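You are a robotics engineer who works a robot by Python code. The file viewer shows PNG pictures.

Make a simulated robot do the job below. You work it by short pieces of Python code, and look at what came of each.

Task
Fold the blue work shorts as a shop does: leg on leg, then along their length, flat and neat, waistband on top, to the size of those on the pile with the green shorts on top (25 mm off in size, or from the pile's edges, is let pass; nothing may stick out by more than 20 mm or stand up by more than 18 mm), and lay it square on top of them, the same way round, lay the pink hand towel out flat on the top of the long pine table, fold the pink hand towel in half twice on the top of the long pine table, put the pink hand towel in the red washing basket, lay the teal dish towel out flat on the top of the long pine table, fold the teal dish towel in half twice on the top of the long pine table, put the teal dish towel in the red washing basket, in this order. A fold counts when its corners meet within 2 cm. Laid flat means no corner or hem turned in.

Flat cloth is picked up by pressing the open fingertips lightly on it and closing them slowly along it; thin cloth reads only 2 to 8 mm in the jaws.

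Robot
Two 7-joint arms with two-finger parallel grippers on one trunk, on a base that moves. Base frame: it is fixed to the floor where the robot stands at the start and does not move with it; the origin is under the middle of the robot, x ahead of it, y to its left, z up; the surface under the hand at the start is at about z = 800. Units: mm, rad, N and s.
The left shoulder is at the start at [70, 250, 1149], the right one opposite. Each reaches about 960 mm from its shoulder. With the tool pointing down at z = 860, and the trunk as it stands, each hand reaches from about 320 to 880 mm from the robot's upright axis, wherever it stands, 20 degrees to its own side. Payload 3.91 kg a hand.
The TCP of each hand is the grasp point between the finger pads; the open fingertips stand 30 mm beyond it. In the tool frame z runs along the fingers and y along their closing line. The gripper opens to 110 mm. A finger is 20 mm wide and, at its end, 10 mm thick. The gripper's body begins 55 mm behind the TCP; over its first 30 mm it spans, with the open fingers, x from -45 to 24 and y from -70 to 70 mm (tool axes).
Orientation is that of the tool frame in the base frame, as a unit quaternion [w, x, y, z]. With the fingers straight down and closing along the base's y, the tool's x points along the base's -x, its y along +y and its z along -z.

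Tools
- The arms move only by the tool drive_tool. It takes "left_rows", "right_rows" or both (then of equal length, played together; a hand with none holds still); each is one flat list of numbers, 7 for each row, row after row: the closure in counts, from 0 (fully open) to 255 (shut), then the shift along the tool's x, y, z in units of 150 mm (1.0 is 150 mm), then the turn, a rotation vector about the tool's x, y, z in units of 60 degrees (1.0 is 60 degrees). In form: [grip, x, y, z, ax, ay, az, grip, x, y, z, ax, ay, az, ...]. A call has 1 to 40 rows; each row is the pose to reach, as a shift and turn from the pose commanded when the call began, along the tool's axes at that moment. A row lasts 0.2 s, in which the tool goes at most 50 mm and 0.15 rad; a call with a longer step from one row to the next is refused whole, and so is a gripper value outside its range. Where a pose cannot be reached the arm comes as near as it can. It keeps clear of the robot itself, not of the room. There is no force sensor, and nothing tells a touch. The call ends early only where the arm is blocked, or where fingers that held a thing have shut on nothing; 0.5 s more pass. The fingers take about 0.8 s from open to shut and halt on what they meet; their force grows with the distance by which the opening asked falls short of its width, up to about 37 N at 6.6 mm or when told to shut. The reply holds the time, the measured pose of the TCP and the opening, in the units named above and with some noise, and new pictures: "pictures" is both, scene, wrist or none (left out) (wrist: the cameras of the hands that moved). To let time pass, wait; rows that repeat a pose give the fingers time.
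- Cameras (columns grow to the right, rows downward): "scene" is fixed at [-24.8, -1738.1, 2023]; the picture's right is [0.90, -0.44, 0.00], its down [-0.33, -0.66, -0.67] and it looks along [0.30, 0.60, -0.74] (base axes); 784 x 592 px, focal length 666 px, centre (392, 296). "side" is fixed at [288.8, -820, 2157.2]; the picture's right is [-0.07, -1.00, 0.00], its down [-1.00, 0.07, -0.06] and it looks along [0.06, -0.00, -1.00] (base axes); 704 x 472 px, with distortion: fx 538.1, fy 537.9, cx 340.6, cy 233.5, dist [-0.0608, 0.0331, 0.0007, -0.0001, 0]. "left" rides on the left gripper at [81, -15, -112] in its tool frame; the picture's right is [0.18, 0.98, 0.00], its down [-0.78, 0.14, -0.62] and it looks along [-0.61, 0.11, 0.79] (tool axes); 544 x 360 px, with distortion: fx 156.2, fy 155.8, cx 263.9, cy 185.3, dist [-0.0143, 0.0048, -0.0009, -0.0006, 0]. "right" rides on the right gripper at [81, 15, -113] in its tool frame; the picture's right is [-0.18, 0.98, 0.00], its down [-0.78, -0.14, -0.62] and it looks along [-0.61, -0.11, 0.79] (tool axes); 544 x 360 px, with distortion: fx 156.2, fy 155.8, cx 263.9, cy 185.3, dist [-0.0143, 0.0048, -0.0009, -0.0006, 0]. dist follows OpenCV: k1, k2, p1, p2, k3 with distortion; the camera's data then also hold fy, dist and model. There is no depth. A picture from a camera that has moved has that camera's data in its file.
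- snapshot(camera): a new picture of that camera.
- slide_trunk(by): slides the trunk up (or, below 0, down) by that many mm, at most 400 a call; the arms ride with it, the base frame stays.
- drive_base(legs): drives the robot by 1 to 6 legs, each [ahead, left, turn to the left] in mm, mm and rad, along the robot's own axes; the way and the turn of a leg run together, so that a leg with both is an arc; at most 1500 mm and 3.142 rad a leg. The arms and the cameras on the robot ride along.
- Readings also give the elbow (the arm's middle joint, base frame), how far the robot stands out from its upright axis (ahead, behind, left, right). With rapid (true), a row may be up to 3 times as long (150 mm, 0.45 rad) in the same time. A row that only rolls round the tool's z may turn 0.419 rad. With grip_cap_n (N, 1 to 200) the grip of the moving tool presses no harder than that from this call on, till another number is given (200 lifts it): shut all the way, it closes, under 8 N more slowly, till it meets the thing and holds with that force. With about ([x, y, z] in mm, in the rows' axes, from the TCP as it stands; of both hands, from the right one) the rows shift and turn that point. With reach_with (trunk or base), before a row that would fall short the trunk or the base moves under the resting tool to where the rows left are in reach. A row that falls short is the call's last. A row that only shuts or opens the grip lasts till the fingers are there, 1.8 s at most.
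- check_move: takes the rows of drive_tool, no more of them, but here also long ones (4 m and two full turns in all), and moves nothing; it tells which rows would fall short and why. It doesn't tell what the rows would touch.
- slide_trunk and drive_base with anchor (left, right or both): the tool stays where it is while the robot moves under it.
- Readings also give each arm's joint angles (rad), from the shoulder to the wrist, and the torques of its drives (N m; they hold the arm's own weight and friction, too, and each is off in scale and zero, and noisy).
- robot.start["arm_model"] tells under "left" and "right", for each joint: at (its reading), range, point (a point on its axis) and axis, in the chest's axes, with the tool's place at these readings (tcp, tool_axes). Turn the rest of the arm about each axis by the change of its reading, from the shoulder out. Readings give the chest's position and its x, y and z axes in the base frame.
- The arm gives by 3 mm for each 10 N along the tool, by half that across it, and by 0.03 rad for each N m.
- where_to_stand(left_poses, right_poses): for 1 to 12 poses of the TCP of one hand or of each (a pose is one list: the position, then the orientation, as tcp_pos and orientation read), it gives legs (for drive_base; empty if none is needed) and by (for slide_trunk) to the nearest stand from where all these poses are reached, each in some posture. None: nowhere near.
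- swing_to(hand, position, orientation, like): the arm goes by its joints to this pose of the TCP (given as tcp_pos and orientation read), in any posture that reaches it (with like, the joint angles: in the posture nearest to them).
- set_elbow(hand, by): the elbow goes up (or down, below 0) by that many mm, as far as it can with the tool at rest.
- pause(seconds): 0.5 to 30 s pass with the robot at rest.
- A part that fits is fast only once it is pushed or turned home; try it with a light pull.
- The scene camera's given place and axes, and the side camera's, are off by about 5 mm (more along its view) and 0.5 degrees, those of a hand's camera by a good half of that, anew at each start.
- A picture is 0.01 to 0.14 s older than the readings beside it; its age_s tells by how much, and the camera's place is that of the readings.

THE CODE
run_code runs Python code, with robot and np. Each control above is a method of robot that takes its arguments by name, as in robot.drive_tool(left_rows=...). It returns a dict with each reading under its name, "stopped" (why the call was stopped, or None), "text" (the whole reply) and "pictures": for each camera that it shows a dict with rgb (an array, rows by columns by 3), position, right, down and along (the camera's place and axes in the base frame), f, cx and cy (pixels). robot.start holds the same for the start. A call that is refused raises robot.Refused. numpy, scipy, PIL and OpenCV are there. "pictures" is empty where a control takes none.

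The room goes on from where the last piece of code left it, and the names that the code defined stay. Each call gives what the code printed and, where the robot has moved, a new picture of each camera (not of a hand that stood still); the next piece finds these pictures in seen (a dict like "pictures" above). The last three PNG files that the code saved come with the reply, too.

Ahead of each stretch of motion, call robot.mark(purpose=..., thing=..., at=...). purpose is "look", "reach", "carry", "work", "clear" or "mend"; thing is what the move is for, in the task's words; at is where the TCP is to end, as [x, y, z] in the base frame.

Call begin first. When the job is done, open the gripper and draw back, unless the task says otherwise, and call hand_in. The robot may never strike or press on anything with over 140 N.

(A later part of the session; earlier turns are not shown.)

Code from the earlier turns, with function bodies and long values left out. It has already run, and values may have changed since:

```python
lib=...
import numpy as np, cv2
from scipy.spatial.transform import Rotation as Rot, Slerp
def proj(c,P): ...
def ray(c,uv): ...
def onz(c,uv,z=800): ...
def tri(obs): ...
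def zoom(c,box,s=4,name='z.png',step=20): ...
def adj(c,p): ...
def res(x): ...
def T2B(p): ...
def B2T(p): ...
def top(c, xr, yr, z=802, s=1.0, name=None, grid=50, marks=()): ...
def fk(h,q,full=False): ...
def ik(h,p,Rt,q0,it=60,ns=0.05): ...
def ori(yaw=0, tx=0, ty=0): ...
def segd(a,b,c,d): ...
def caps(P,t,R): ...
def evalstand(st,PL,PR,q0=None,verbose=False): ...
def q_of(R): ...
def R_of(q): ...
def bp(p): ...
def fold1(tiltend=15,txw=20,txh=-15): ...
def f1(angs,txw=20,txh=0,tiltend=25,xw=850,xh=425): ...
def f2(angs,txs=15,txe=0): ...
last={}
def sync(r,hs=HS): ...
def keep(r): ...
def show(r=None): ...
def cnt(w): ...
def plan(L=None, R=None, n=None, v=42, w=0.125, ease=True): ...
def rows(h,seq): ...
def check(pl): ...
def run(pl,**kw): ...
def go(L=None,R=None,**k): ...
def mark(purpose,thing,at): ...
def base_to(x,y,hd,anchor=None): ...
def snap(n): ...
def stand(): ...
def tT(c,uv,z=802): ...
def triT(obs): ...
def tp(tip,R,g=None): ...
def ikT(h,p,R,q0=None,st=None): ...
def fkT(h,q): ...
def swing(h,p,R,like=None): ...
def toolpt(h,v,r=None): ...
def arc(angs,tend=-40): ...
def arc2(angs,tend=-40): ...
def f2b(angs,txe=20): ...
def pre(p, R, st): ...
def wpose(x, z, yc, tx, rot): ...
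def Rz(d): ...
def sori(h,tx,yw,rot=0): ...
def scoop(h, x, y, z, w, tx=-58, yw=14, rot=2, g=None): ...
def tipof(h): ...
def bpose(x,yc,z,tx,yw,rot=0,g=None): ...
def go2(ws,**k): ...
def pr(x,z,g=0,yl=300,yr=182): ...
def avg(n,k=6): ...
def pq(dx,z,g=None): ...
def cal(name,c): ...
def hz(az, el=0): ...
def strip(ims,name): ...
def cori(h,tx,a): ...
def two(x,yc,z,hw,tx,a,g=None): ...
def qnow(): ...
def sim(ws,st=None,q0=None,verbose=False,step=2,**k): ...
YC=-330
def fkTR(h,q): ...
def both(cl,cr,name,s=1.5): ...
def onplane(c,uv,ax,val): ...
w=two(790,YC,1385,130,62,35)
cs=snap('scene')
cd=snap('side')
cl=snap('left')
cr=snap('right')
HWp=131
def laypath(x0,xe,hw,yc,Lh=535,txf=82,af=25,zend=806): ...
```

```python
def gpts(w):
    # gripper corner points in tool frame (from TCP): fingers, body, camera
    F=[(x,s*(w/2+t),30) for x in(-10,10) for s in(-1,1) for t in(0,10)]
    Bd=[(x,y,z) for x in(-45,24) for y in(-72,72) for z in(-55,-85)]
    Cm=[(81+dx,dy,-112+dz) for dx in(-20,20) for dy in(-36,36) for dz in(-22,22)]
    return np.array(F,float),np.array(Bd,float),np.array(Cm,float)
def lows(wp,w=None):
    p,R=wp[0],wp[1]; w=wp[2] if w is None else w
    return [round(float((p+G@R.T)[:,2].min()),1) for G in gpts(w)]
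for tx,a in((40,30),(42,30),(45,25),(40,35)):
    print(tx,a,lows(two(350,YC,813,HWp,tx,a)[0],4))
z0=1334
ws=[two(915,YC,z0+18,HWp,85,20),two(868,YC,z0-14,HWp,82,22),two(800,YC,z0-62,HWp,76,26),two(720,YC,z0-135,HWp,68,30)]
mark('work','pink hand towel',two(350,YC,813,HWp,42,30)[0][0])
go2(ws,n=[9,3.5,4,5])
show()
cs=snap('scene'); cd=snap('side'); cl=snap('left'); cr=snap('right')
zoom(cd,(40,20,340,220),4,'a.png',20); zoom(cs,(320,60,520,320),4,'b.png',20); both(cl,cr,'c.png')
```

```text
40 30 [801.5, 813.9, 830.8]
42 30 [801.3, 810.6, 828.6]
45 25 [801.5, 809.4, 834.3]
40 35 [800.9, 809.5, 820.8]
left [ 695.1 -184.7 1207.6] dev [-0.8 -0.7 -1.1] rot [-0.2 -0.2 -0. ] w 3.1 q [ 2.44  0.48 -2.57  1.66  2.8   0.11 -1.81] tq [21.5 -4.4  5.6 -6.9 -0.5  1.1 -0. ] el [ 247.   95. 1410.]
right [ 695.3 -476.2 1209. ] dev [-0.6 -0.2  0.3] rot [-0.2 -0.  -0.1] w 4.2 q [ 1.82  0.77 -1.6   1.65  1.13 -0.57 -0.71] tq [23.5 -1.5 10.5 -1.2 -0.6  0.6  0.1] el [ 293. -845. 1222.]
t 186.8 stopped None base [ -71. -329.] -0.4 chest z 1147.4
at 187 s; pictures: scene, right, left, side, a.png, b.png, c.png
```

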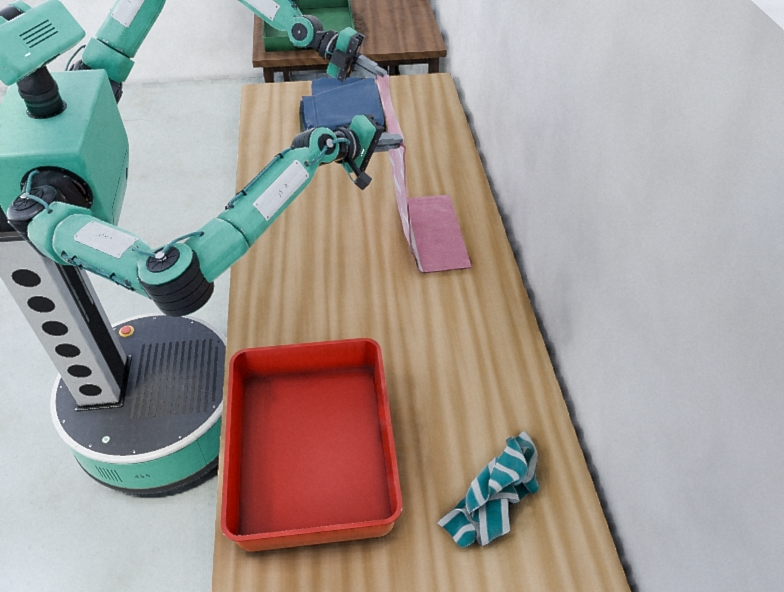

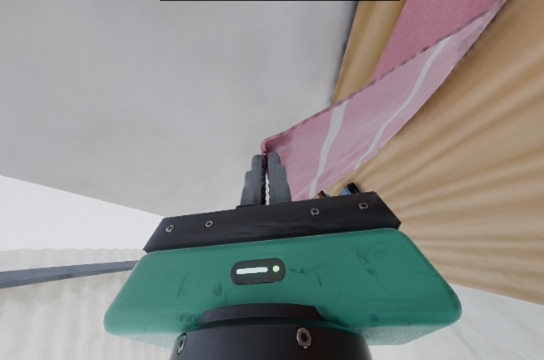

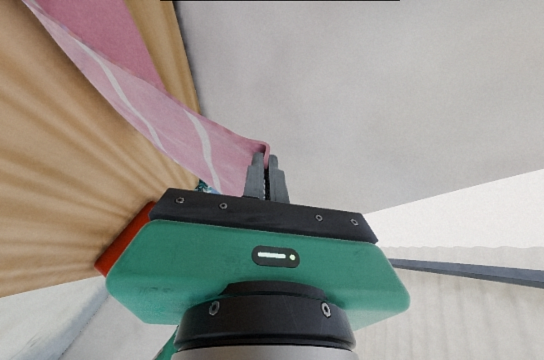

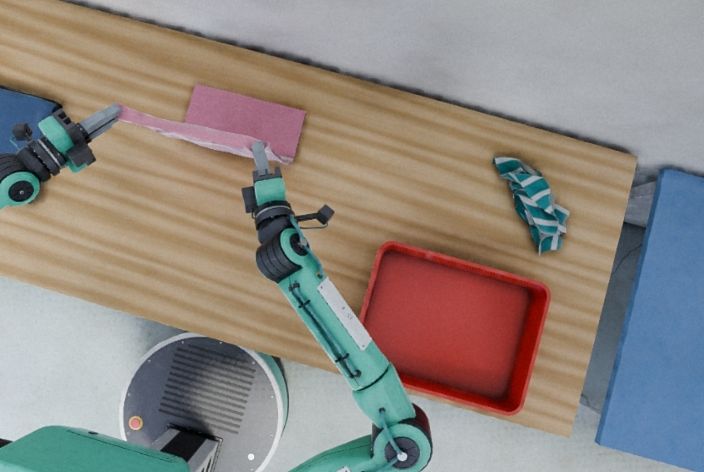

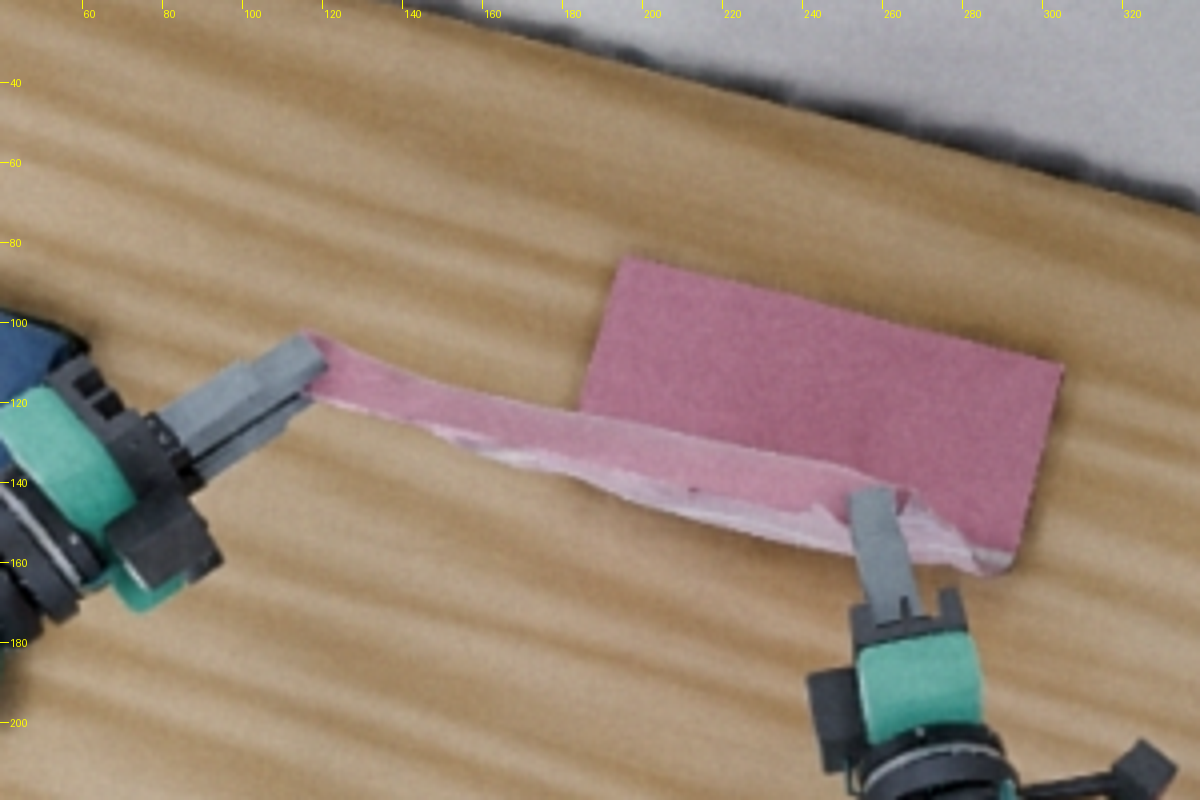

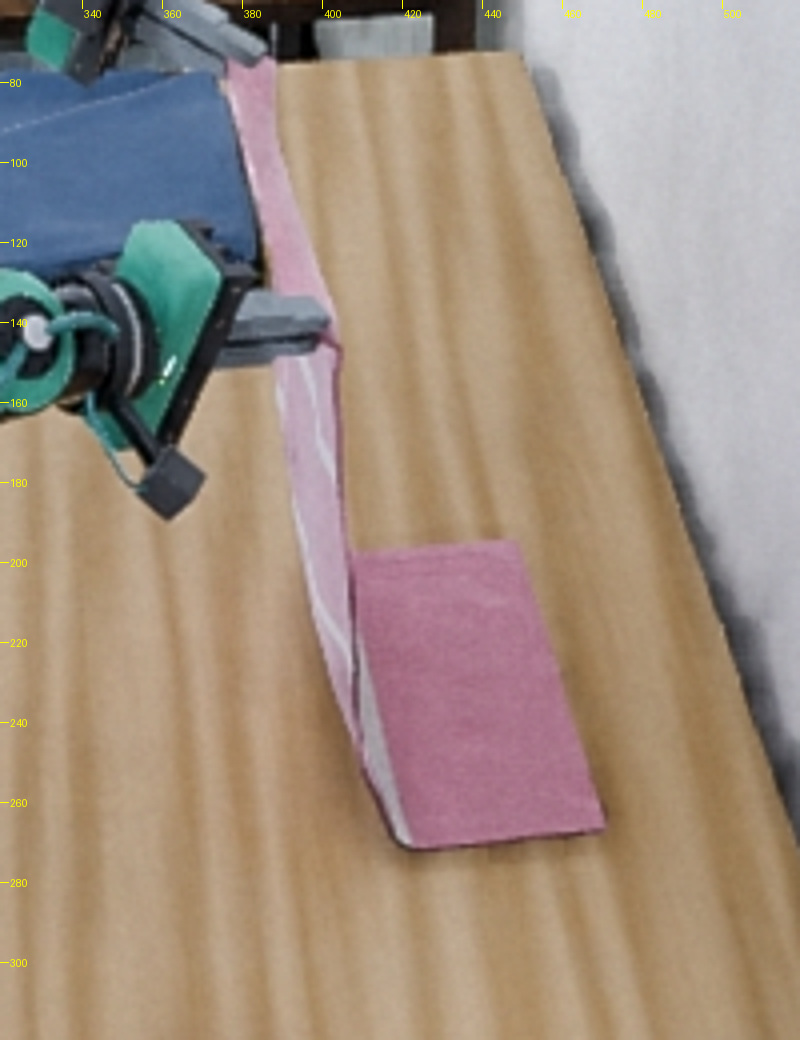

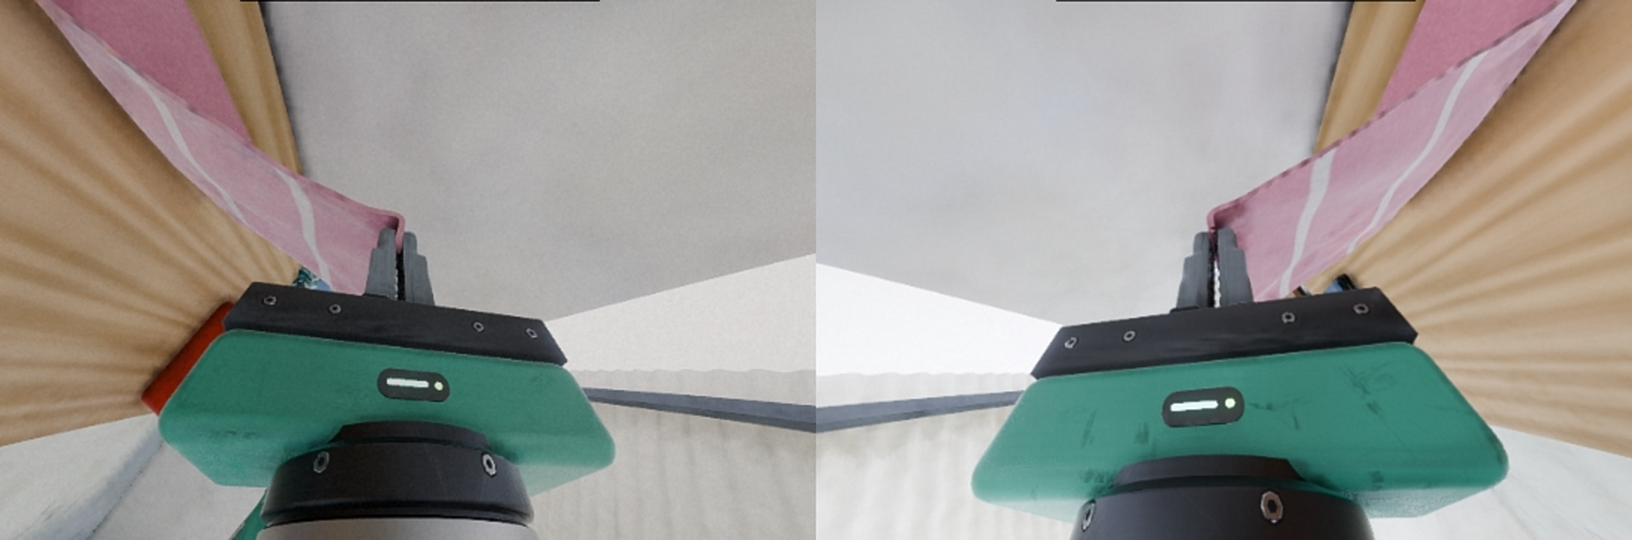

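```python
print(tT(cd,(195.5,83.5)),tT(cd,(305.5,111)),tT(cs,(448.5,194.5)),tT(cs,(471,266.5)))
ws=[two(600,YC,1085,HWp,60,30),two(455,YC,945,HWp,50,30),two(368,YC,850,HWp,43,30),two(350,YC,813.5,HWp,42,30)]
pl=plan([w[0] for w in ws],[w[1] for w in ws],v=28,w=.08); check(pl)
print(sim(ws,v=28,w=.08,verbose=True,step=3))
```

```text
[ 907.07865034 -179.48002927  802.        ] [ 910.72784637 -475.11327729  802.        ] [ 907.26342112 -180.95131963  802.        ] [ 912.37708247 -474.69092677  802.        ]
check 21 rows: left hand would fall short: row 2, 3, 4, 5, 6, 7, 8, 9, 10, 11, 12, 13, 14, 15, 16, 17, 18, 19, 20, 21 (row 2: joint 3, 5 at its end (1 is at the shoulder); short by 13.0 mm and 0.035 rad; another posture of the arm reaches the last pose; with reach_with the robot looks for a place from which the rows are in reach)
 l e73 [ 2.49  0.47 -2.55  1.83  2.74  0.21 -1.69] el[ 230.   94. 1424.] r e0 [ 1.53  0.82 -1.31  1.81  1.02 -0.74 -0.72] el[ 279. -859. 1144.] 229
 l e90 [ 2.5   0.52 -2.55  2.02  2.84  0.32 -1.87] el[ 223.  111. 1419.] r e0 [ 1.38  0.89 -1.23  1.99  0.92 -0.82 -0.62] el[ 256. -878. 1107.] 223
 l e109 [ 2.48  0.56 -2.55  2.2   2.84  0.44 -1.94] el[ 224.  124. 1409.] r e0 [ 1.28  0.96 -1.24  2.16  0.83 -0.85 -0.5 ] el[ 228. -897. 1086.] 217
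 l e110 [ 2.39  0.62 -2.55  2.35  2.84  0.58 -2.05] el[ 237.  144. 1379.] r e0 [ 1.14  1.02 -1.24  2.3   0.7  -0.87 -0.39] el[ 199. -911. 1062.] 221
 l e92 [ 2.21  0.7  -2.55  2.45  2.84  0.71 -2.18] el[ 261.  170. 1320.] r e0 [ 0.95  1.07 -1.24  2.41  0.56 -0.89 -0.31] el[ 167. -920. 1032.] 233
 l e58 [ 1.94  0.77 -2.55  2.49  2.84  0.83 -2.31] el[ 279.  192. 1240.] r e0 [ 0.71  1.09 -1.23  2.47  0.39 -0.9  -0.26] el[ 130. -924. 1001.] 249
 l e23 [ 1.73  0.81 -2.55  2.46  2.84  0.87 -2.36] el[ 283.  201. 1178.] r e0 [ 0.55  1.08 -1.22  2.45  0.26 -0.85 -0.25] el[ 106. -922.  978.] 263
(174, 217, np.float64(0.02), 141)
at 189 s; pictures: scene, side
```

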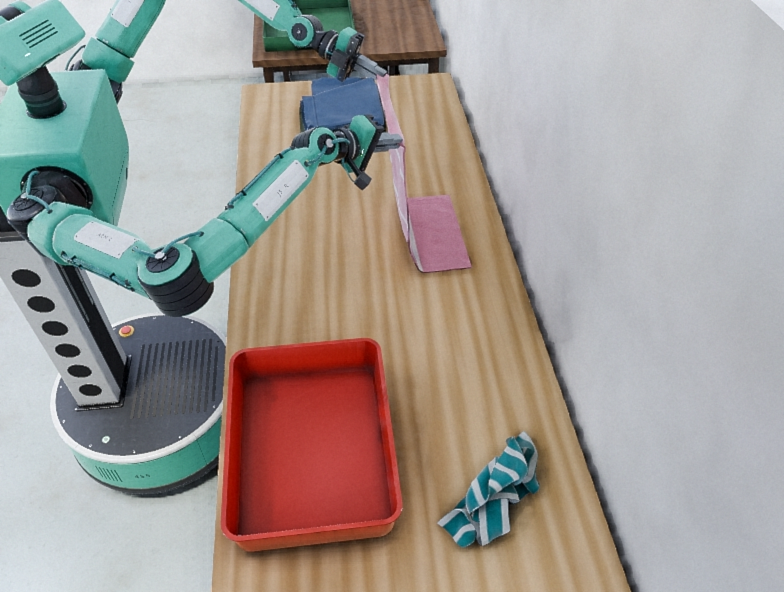

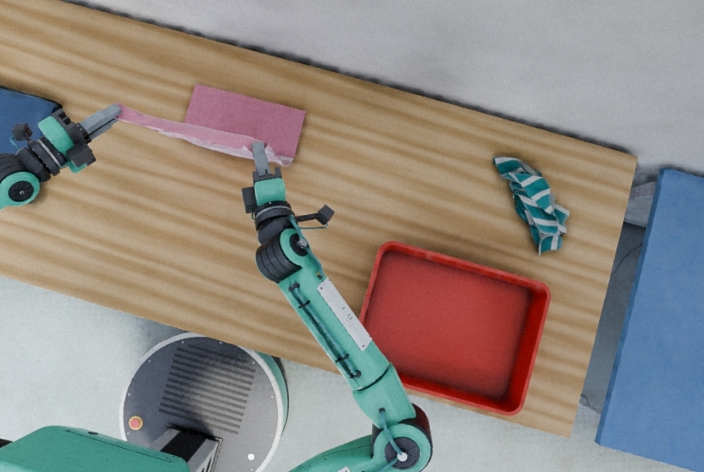

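```python
for tx1 in(50,42,35):
    ws=[two(700,YC,1180,HWp,tx1,30),two(600,YC,1085,HWp,42,30),two(455,YC,945,HWp,42,30),two(368,YC,850,HWp,42,30),two(350,YC,813.5,HWp,42,30)]
    pl=plan([w[0] for w in ws],[w[1] for w in ws],v=28,w=.08); check(pl)
    print(sim(ws,v=28,w=.08,verbose=(tx1==42),step=3))
```

```text
check 24 rows: every row is in reach
(0, 272, np.float64(0.03), 140)
check 26 rows: every row is in reach
 l e0 [ 1.78  0.73 -1.51  1.57  1.34 -0.7  -0.86] el[ 302.  174. 1214.] r e0 [ 1.62  0.71 -1.28  1.56  1.27 -0.82 -0.93] el[ 309. -824. 1172.] 272
 l e0 [ 1.64  0.67 -1.24  1.49  1.42 -1.01 -0.95] el[ 323.  154. 1176.] r e0 [ 1.61  0.66 -1.2   1.48  1.41 -1.03 -0.97] el[ 320. -809. 1170.] 272
 l e0 [ 1.61  0.7  -1.23  1.55  1.46 -1.08 -0.89] el[ 317.  162. 1169.] r e0 [ 1.59  0.68 -1.2   1.54  1.46 -1.09 -0.91] el[ 314. -817. 1165.] 272
 l e0 [ 1.51  0.84 -1.26  1.86  1.33 -1.01 -0.71] el[ 281.  205. 1138.] r e0 [ 1.49  0.83 -1.23  1.85  1.33 -1.02 -0.73] el[ 277. -861. 1133.] 272
 l e0 [ 1.4   0.94 -1.28  2.07  1.17 -0.97 -0.56] el[ 250.  231. 1111.] r e0 [ 1.39  0.93 -1.27  2.07  1.18 -0.96 -0.58] el[ 244. -888. 1110.] 272
 l e0 [ 1.24  1.01 -1.27  2.26  0.97 -0.95 -0.43] el[ 219.  249. 1079.] r e0 [ 1.24  1.   -1.27  2.25  0.98 -0.94 -0.45] el[ 212. -906. 1080.] 272
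 l e0 [ 1.02  1.06 -1.26  2.4   0.72 -0.94 -0.32] el[ 184.  261. 1042.] r e0 [ 1.02  1.06 -1.25  2.39  0.74 -0.92 -0.34] el[ 177. -918. 1043.] 272
 l e0 [ 0.74  1.08 -1.23  2.48  0.43 -0.92 -0.25] el[ 142.  266. 1001.] r e0 [ 0.74  1.09 -1.23  2.47  0.45 -0.9  -0.27] el[ 134. -924. 1004.] 272
 l e0 [ 0.55  1.08 -1.22  2.46  0.25 -0.87 -0.24] el[113. 265. 974.] r e0 [ 0.55  1.08 -1.22  2.45  0.26 -0.85 -0.25] el[ 106. -922.  978.] 272
(0, 272, np.float64(0.03), 140)
check 27 rows: every row is in reach
(0, 272, np.float64(0.03), 140)
at 189 s; pictures: scene, side
```

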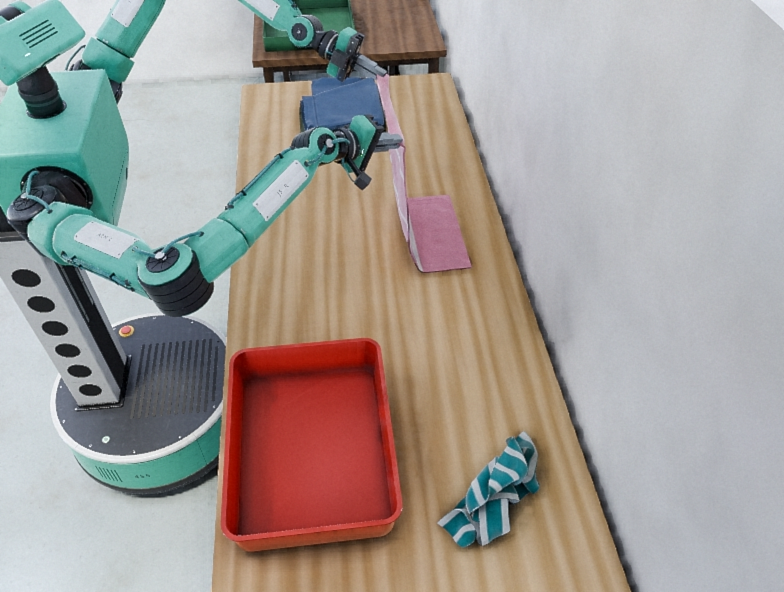

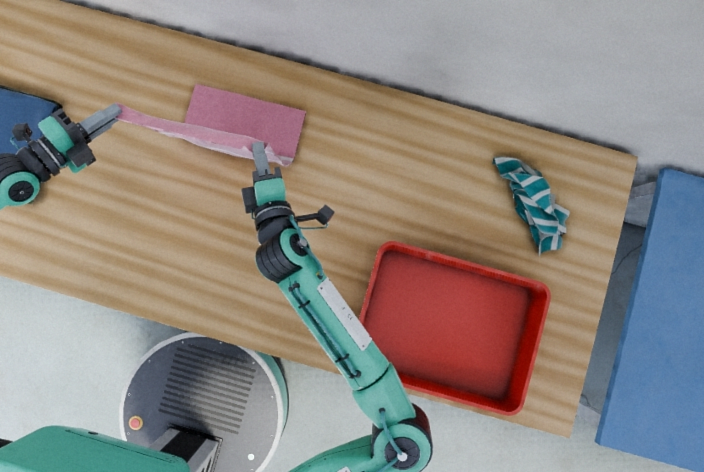

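```python
YC=-329
ws=[two(695,YC,1180,HWp,48,30),two(590,YC,1082,HWp,42,30),two(450,YC,942,HWp,42,30),two(368,YC,848,HWp,42,30),two(350,YC,813.5,HWp,42,30)]
go2(ws,v=28,w=.08)
show()
cs=snap('scene'); cd=snap('side'); cl=snap('left'); cr=snap('right')
top(cd,(250,1000),(-620,-40),s=1.4,name='a.png'); top(cs,(250,1000),(-620,-40),s=1.4,name='b.png'); both(cl,cr,'c.png')
```

```text
left [ 332.2 -184.2  832.4] dev [-0.4 -1.2 -0.4] rot [ 0. -0. -0.] w 3.1 q [ 1.38  1.03 -2.16  2.48 -0.06 -0.83  0.35] tq [12.2  2.9  4.5  6.  -0.9  0.5 -0.1] el [ 215.  255. 1096.]
right [ 333.  -475.2  833.3] dev [ 0.4 -0.2  0.5] rot [-0. -0.  0.] w 4.2 q [ 1.12  1.08 -1.86  2.47  0.05 -0.83  0.14] tq [12.1  5.5  6.3  6.2 -0.8  0.2 -0. ] el [ 182. -925. 1054.]
t 195.0 stopped None base [ -71. -329.] -0.4 chest z 1148.3
at 195 s; pictures: scene, right, left, side, a.png, b.png, c.png
```

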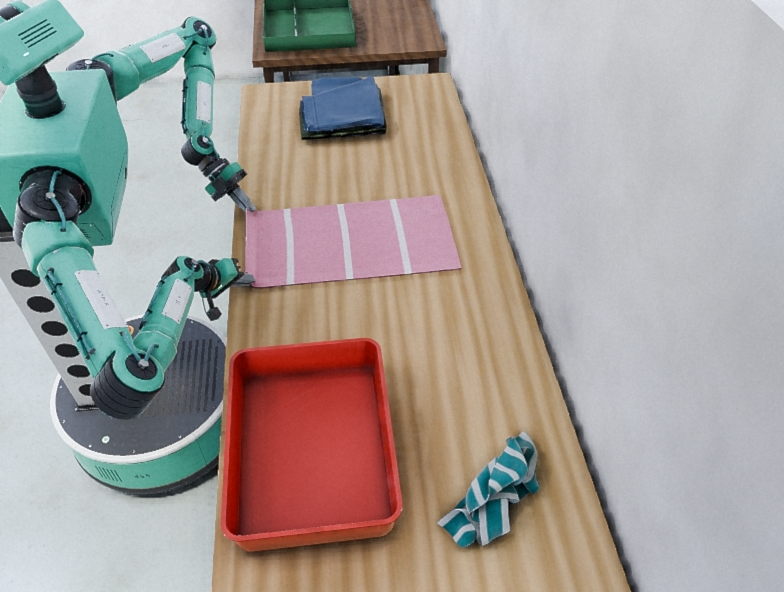

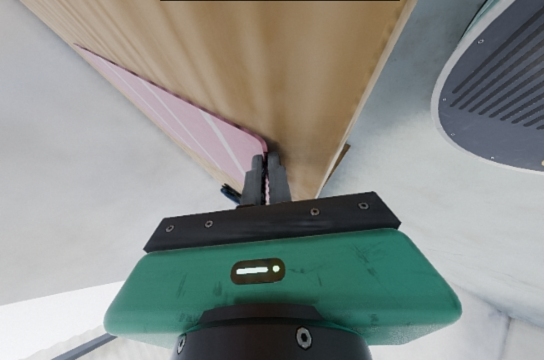

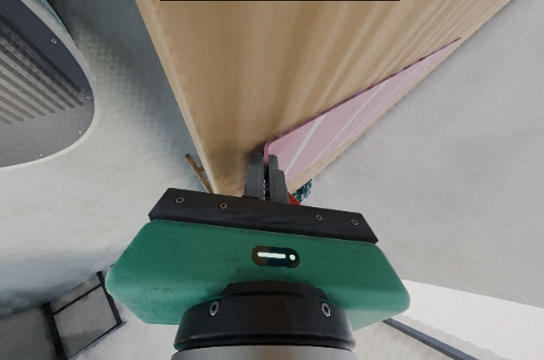

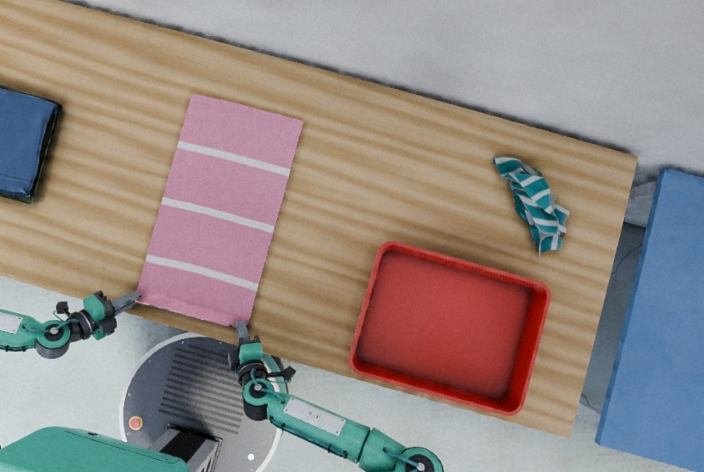

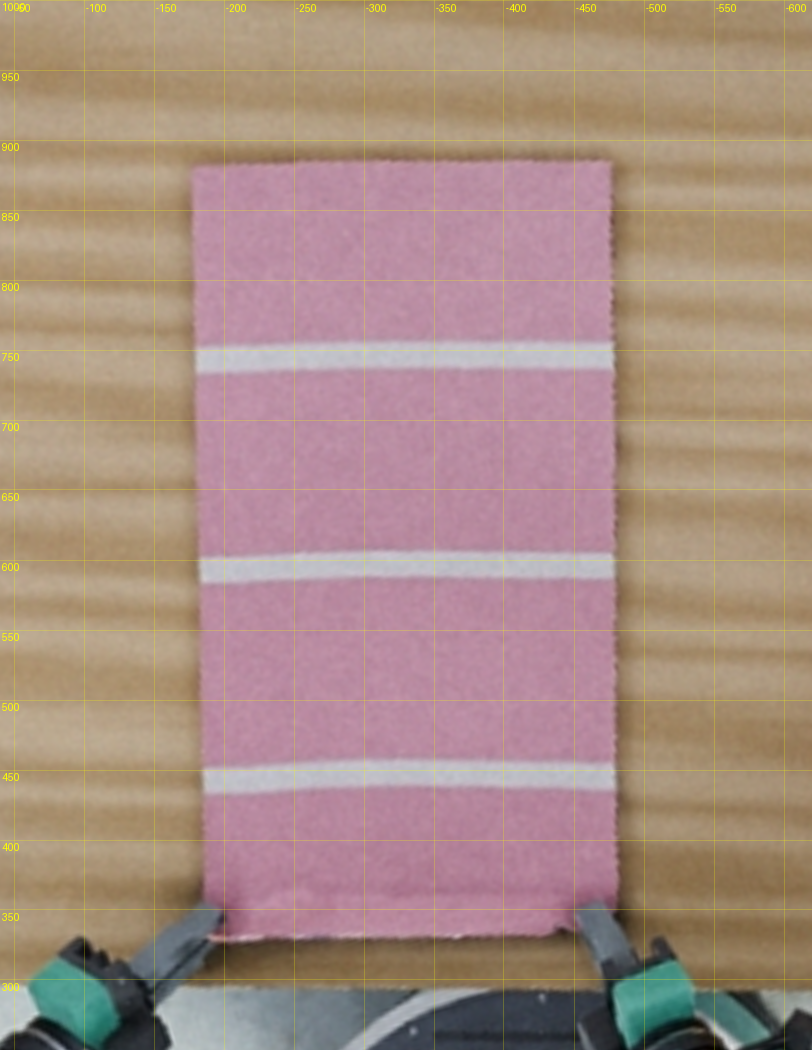

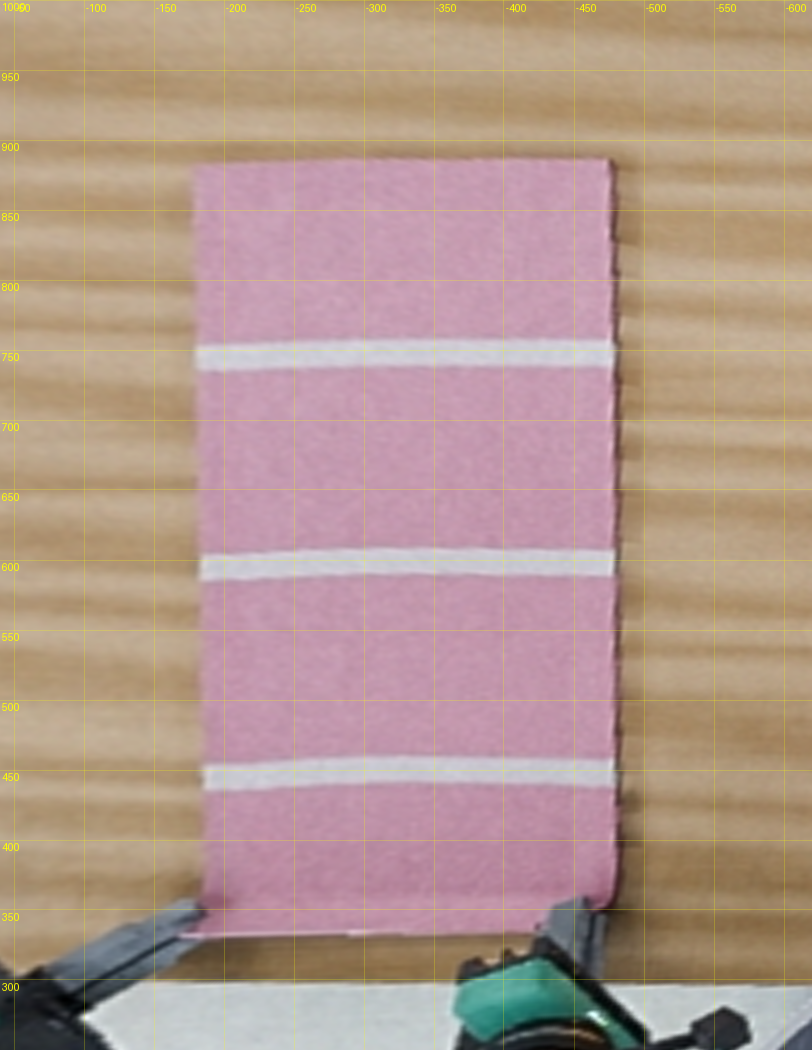

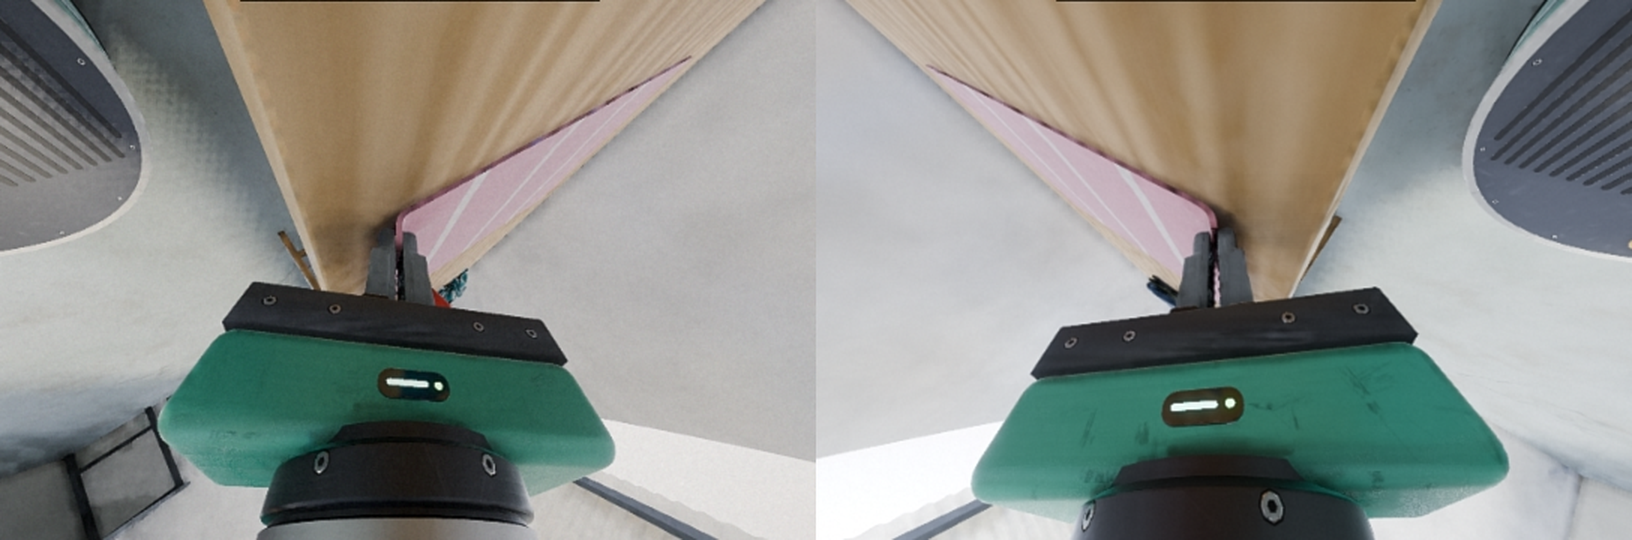

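```python
def lowf(h,x,y,z,R,w,side):
    # pose so that the pad's tip edge of one finger (side=+1: tool +y finger) is at x,y and the finger's lowest point at z
    p=np.array([x,y,0.])-R@np.array([0,side*w/2,30.])
    F=np.array([(a,side*(w/2+t),30) for a in(-10,10) for t in(0,10)],float)
    p[2]+=z-(p+F@R.T)[:,2].min(); return (p,R,w)
def lowside(R): return -1 if R[2,1]>0 else 1
def rel(h,dx,dy,z,tx,a,w):
    s=1 if h=='left' else -1; R=cori(h,tx,a)
    return lowf(h,349+dx,YC+s*(HWp+dy),z,R,w,lowside(R))
seq=[(0,0,802,42,30,12),(-4,3,802,41,30,26),(-24,17,802,35,28,32),(-46,34,806,24,24,36),(-40,50,860,10,15,38),(20,50,950,0,5,38)]
ws=[(rel('left',*s),rel('right',*s)) for s in seq]
pl=plan([w[0] for w in ws],[w[1] for w in ws],n=[1.5,2,2,2,3,4]); check(pl)
print(sim(ws,n=[1.5,2,2,2,3,4]),[lows(w[0]) for w in ws])
```

```text
check 15 rows: left hand would fall short: row 7 (row 7: joint 4 at its end (1 is at the shoulder); short by 8.0 mm and 0.052 rad; another posture of the arm reaches the last pose; with reach_with the robot looks for a place from which the rows are in reach)
right hand would fall short: row 7 (row 7: joint 4 at its end (1 is at the shoulder); short by 6.0 mm and 0.035 rad; another posture of the arm reaches the last pose; with reach_with the robot looks for a place from which the rows are in reach)
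(11, 272, np.float64(0.02), 143) [[802.0, 814.0, 832.0], [802.0, 820.1, 837.6], [802.0, 831.7, 848.1], [806.0, 853.8, 869.1], [860.0, 929.8, 949.7], [950.0, 1033.5, 1061.6]]
at 195 s; pictures: scene, side
```

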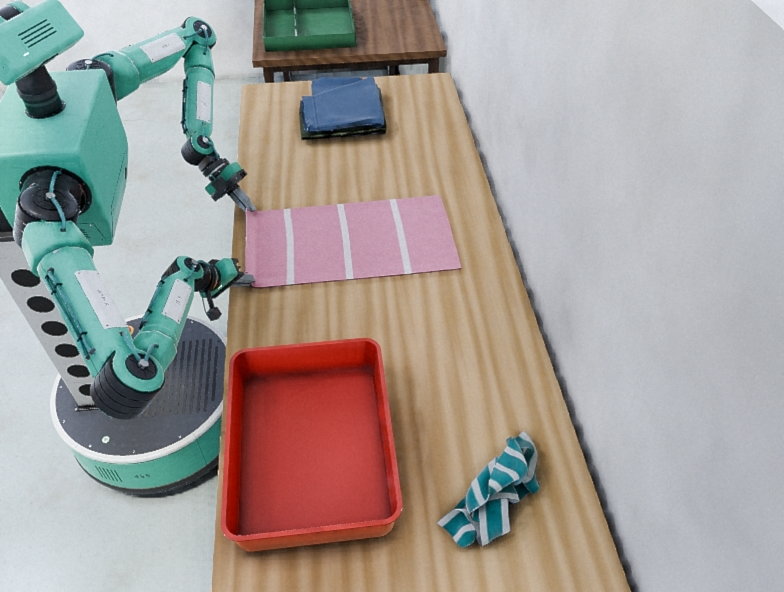

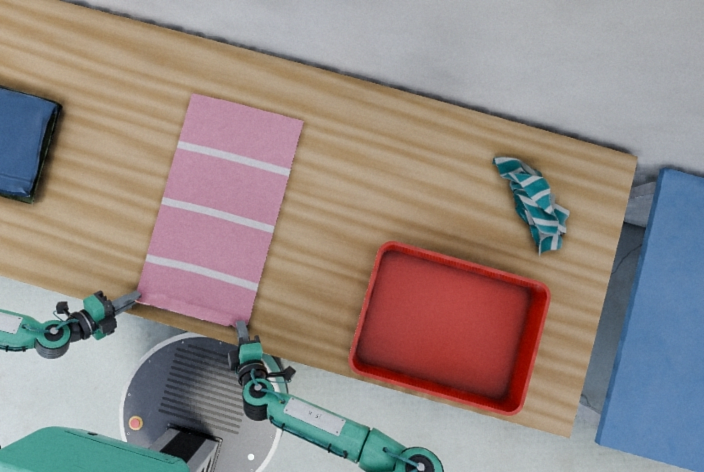

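```python
seq=[(0,0,802,42,30,12),(-3,3,802,40,31,26),(-19,21,802,33,34,32),(-36,46,806,21,34,36),(-25,58,860,8,24,38),(60,40,960,0,8,38)]
ws=[(rel('left',*s),rel('right',*s)) for s in seq]
print(sim(ws,n=[1.5,2,2,2,3,4]),[lows(w[0]) for w in ws])
mark('clear','pink hand towel',ws[-1][0][0])
go2(ws,n=[1.5,2,2,2,3,4])
show()
cs=avg('scene',3); cd=avg('side',3); cl=snap('left'); cr=snap('right')
top(cd,(250,1000),(-620,-40),s=1.4,name='a.png'); top(cs,(250,1000),(-620,-40),s=1.4,name='b.png'); both(cl,cr,'c.png')
```

```text
(0, 272, np.float64(0.06), 143) [[802.0, 814.0, 832.0], [802.0, 820.8, 836.5], [802.0, 829.5, 837.3], [806.0, 848.7, 848.5], [860.0, 925.3, 930.9], [960.0, 1042.2, 1066.2]]
left [ 389.3 -154.9  991.1] dev [-0.7 -1.   0. ] rot [-0.1  0.1 -0.2] w 36.0 q [ 1.99  0.86 -1.96  2.19  1.8  -1.23 -0.33] tq [16.6 -3.2  7.3 -1.2 -0.5  0.5 -0. ] el [ 254.  210. 1254.]
right [ 390.3 -504.6  991.2] dev [ 0.3 -0.4  0.1] rot [0.2 0.2 0.1] w 36.0 q [ 1.95  0.86 -1.91  2.19  1.79 -1.26 -0.32] tq [17.8 -2.2  8.6 -0.1 -0.2  0.2  0. ] el [ 258. -873. 1243.]
t 198.5 stopped None base [ -71. -329.] -0.4 chest z 1148.1
at 198 s; pictures: scene, right, left, side, a.png, b.png, c.png
```

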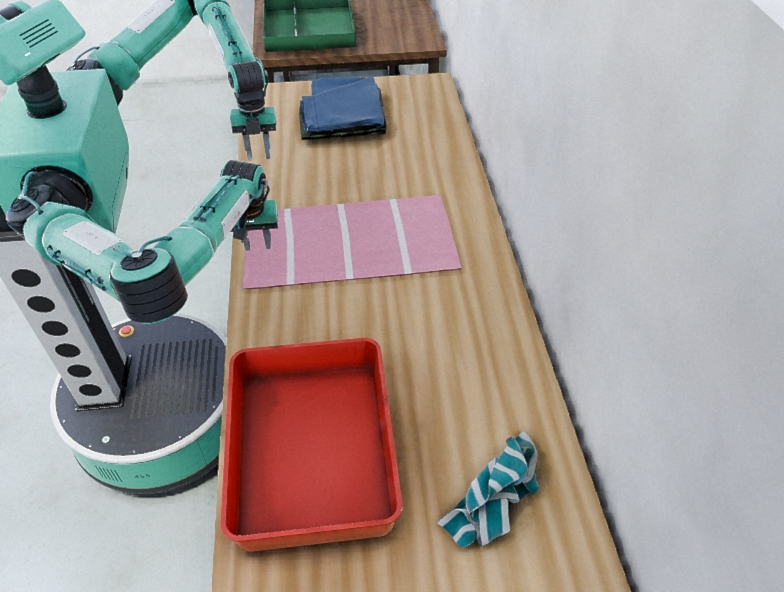

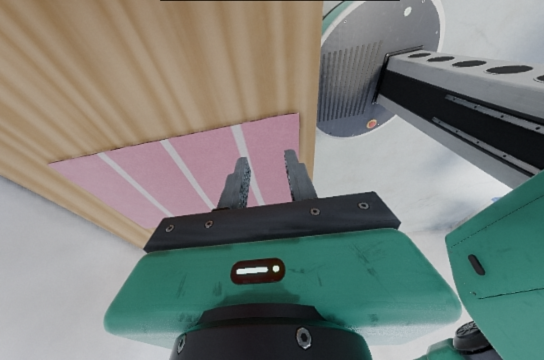

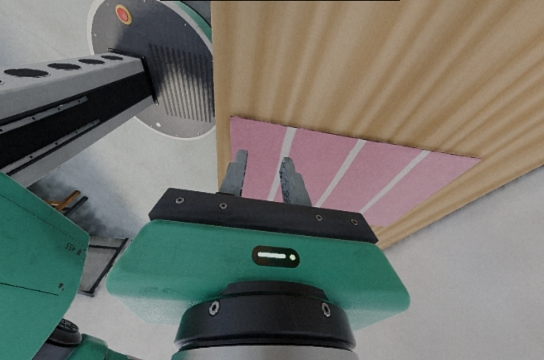

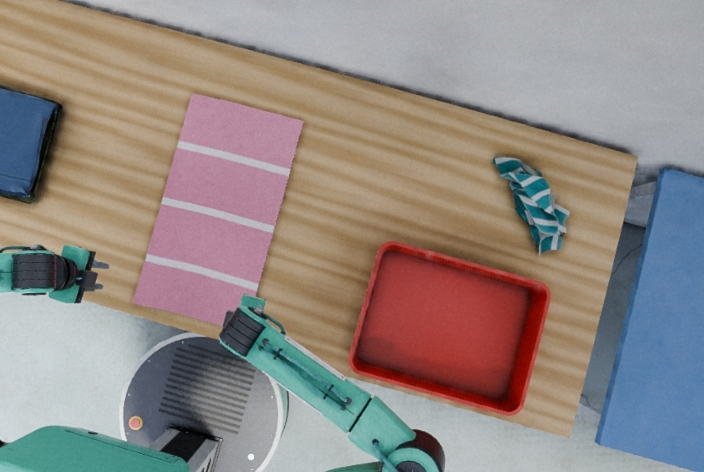

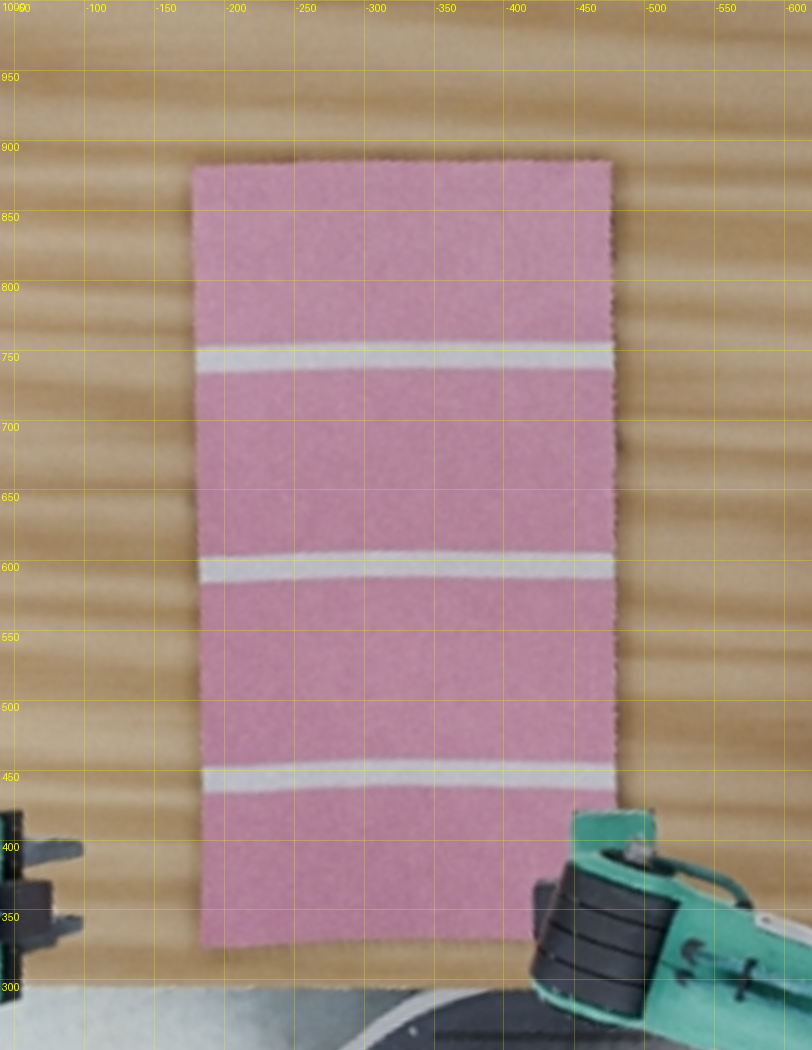

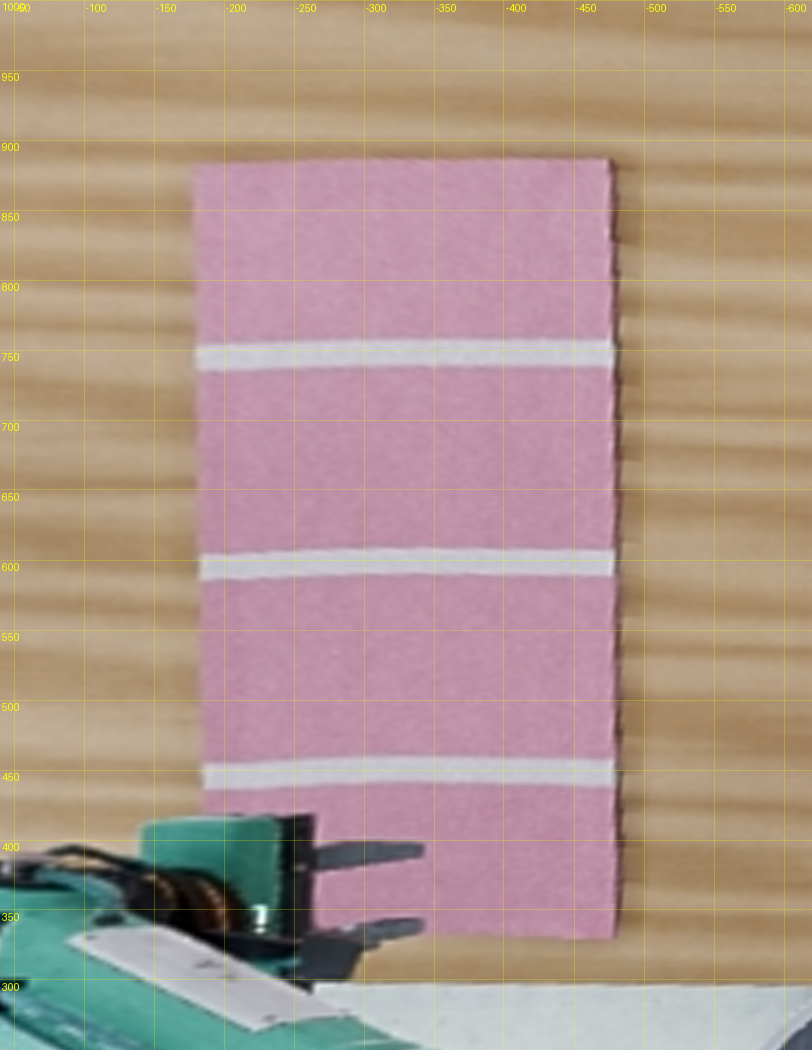

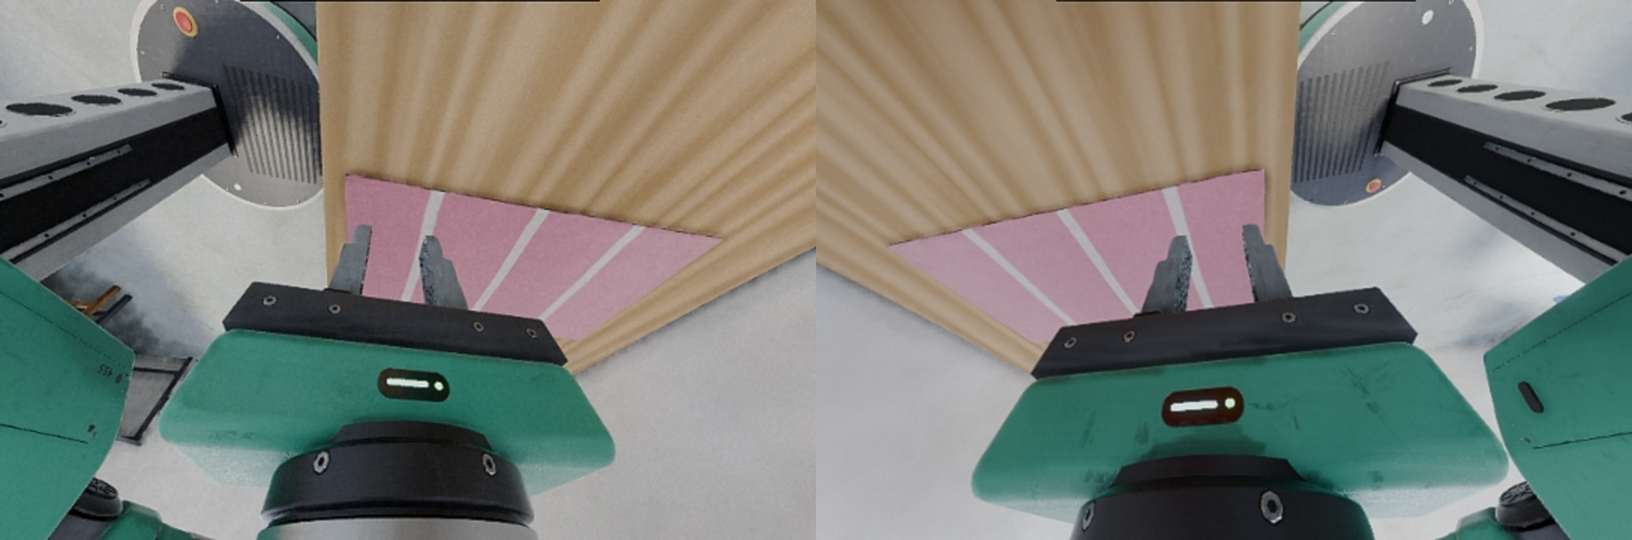

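```python
def pori(yaw,tilt,lean=0):
    # closing axis y at yaw; tilt>0: tips lean toward tool +y; lean>0: tips lean toward tool -x (away from camera)
    R=ori(yaw); return R@Rot.from_rotvec([-np.radians(tilt),0,0]).as_matrix()@Rot.from_rotvec([0,-np.radians(lean),0]).as_matrix()
print(pori(-45,-5,10)[:,2].round(2),pori(-45,-5,10)[:,1].round(2),pori(45,5,10)[:,2].round(2))
def interp(ws,k=3):
    PL=[];PR=[]
    for w0,w1 in zip(ws[:-1],ws[1:]):
        for s in np.arange(k)/k:
            for P_,i in((PL,0),(PR,1)):
                P_.append((w0[i][0]*(1-s)+w1[i][0]*s,Slerp([0,1],Rot.from_matrix([w0[i][1],w1[i][1]]))(s).as_matrix()))
    PL.append(ws[-1][0][:2]);PR.append(ws[-1][1][:2]); return PL,PR
for lean in(0,8):
  g=(tp((871,-187,800),pori(-45,-5,lean)),tp((875,-466,800),pori(45,5,lean)))
  g0=(tp((871,-187,850),pori(-45,-5,lean)),tp((875,-466,850),pori(45,5,lean)))
  path=[g0,g,two(750,YC,930,131,-10,25),two(605,YC,1060,131,5,35),two(460,YC,935,131,28,32),two(345,YC,816,131,42,30),(rel('left',-36,46,806,21,34,36),rel('right',-36,46,806,21,34,36))]
  for bx in(80,108):
    for cz in(1149,1230,1300,1360):
        print(lean,bx,cz,evalstand((bx,YC,0,cz),*interp(path[:2]),qnow()),evalstand((bx,YC,0,cz),*interp(path),qnow()))
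```

```text
[ 0.06 -0.18 -0.98] [ 0.7   0.7  -0.09] [ 0.06  0.18 -0.98]
0 80 1149 (0, 139, np.float64(0.41), 301) (212, 139, np.float64(0.02), 85)
0 80 1230 (9, 139, np.float64(0.12), 279) (75, 139, np.float64(0.02), 52)
0 80 1300 (38, 142, np.float64(0.3), 273) (38, 142, np.float64(0.07), 80)
0 80 1360 (62, 146, np.float64(0.34), 265) (62, 146, np.float64(0.19), 118)
0 108 1149 (0, 139, np.float64(0.49), 317) (257, 139, np.float64(0.02), 89)
0 108 1230 (0, 139, np.float64(0.52), 295) (116, 139, np.float64(0.02), 56)
0 108 1300 (8, 135, np.float64(0.02), 263) (1745, 135, np.float64(0.02), 69)
0 108 1360 (32, 131, np.float64(0.02), 251) (1809, 131, np.float64(0.02), 100)
8 80 1149 (0, 161, np.float64(0.59), 316) (212, 161, np.float64(0.02), 85)
8 80 1230 (0, 161, np.float64(0.47), 294) (75, 161, np.float64(0.02), 52)
8 80 1300 (8, 159, np.float64(0.02), 267) (1762, 159, np.float64(0.02), 80)
8 80 1360 (42, 156, np.float64(0.02), 254) (1823, 156, np.float64(0.02), 118)
8 108 1149 (0, 161, np.float64(0.61), 327) (257, 161, np.float64(0.02), 89)
8 108 1230 (0, 161, np.float64(0.66), 306) (116, 161, np.float64(0.02), 56)
8 108 1300 (0, 161, np.float64(0.51), 281) (6, 161, np.float64(0.02), 69)
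8 108 1360 (23, 149, np.float64(0.02), 253) (1797, 149, np.float64(0.02), 100)
at 198 s; pictures: none, as the robot has not moved
```

```python
CFL=np.array([881,-177.]); CFR=np.array([885,-476.])
uL=np.array([1,1])/2**.5; uR=np.array([1,-1])/2**.5
RLp=pori(-45,-5,4); RRp=pori(45,5,4)
def pw(c,u,R,off,z,g): return tp((*(c-u*off),z),R,g)
mark('reach','pink hand towel',pw(CFL,uL,RLp,15,800,36)[0])
base_to(100,YC,0)
go2([(pw(CFL,uL,RLp,30,880,36),pw(CFR,uR,RRp,30,880,36)),(pw(CFL,uL,RLp,15,822,36),pw(CFR,uR,RRp,15,822,36))])
show()
cs=avg('scene',2); cd=avg('side',2); cl=avg('left',2); cr=avg('right',2)
def tips_marks(h,z=None):
    w=last[h+'_gripper_width']; return [B2T(toolpt(h,(a,s*w/2,30))) for a in(-10,10) for s in(-1,1)]
i1=top(cl,(830,930),(-230,-130),s=6,name='im',grid=10,marks=tips_marks('left')); i2=top(cr,(835,935),(-525,-425),s=6,name='im',grid=10,marks=tips_marks('right'))
strip([i1,i2],'a.png')
```

```text
left [ 872.9 -184.7  850.5] dev [ 2.2 -0.5 -1.3] rot [ 0.1  0.  -0. ] w 36.0 q [ 1.59  0.27 -1.98  0.89  1.95 -1.22 -0.25] tq [30.3  0.5  5.2 -2.4 -0.3  0.4 -0.1] el [ 561.   12. 1148.]
right [ 876.6 -467.7  850.4] dev [ 1.9  1.  -1.4] rot [0.1 0.1 0. ] w 36.0 q [ 1.56  0.27 -1.92  0.87  1.9  -1.25 -0.24] tq [29.1  1.   7.2 -1.1 -0.1  0.   0. ] el [ 563. -667. 1139.]
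t 203.5 stopped None base [ 103. -327.] 0.3 chest z 1148.9
at 204 s; pictures: scene, right, left, side, a.png
```

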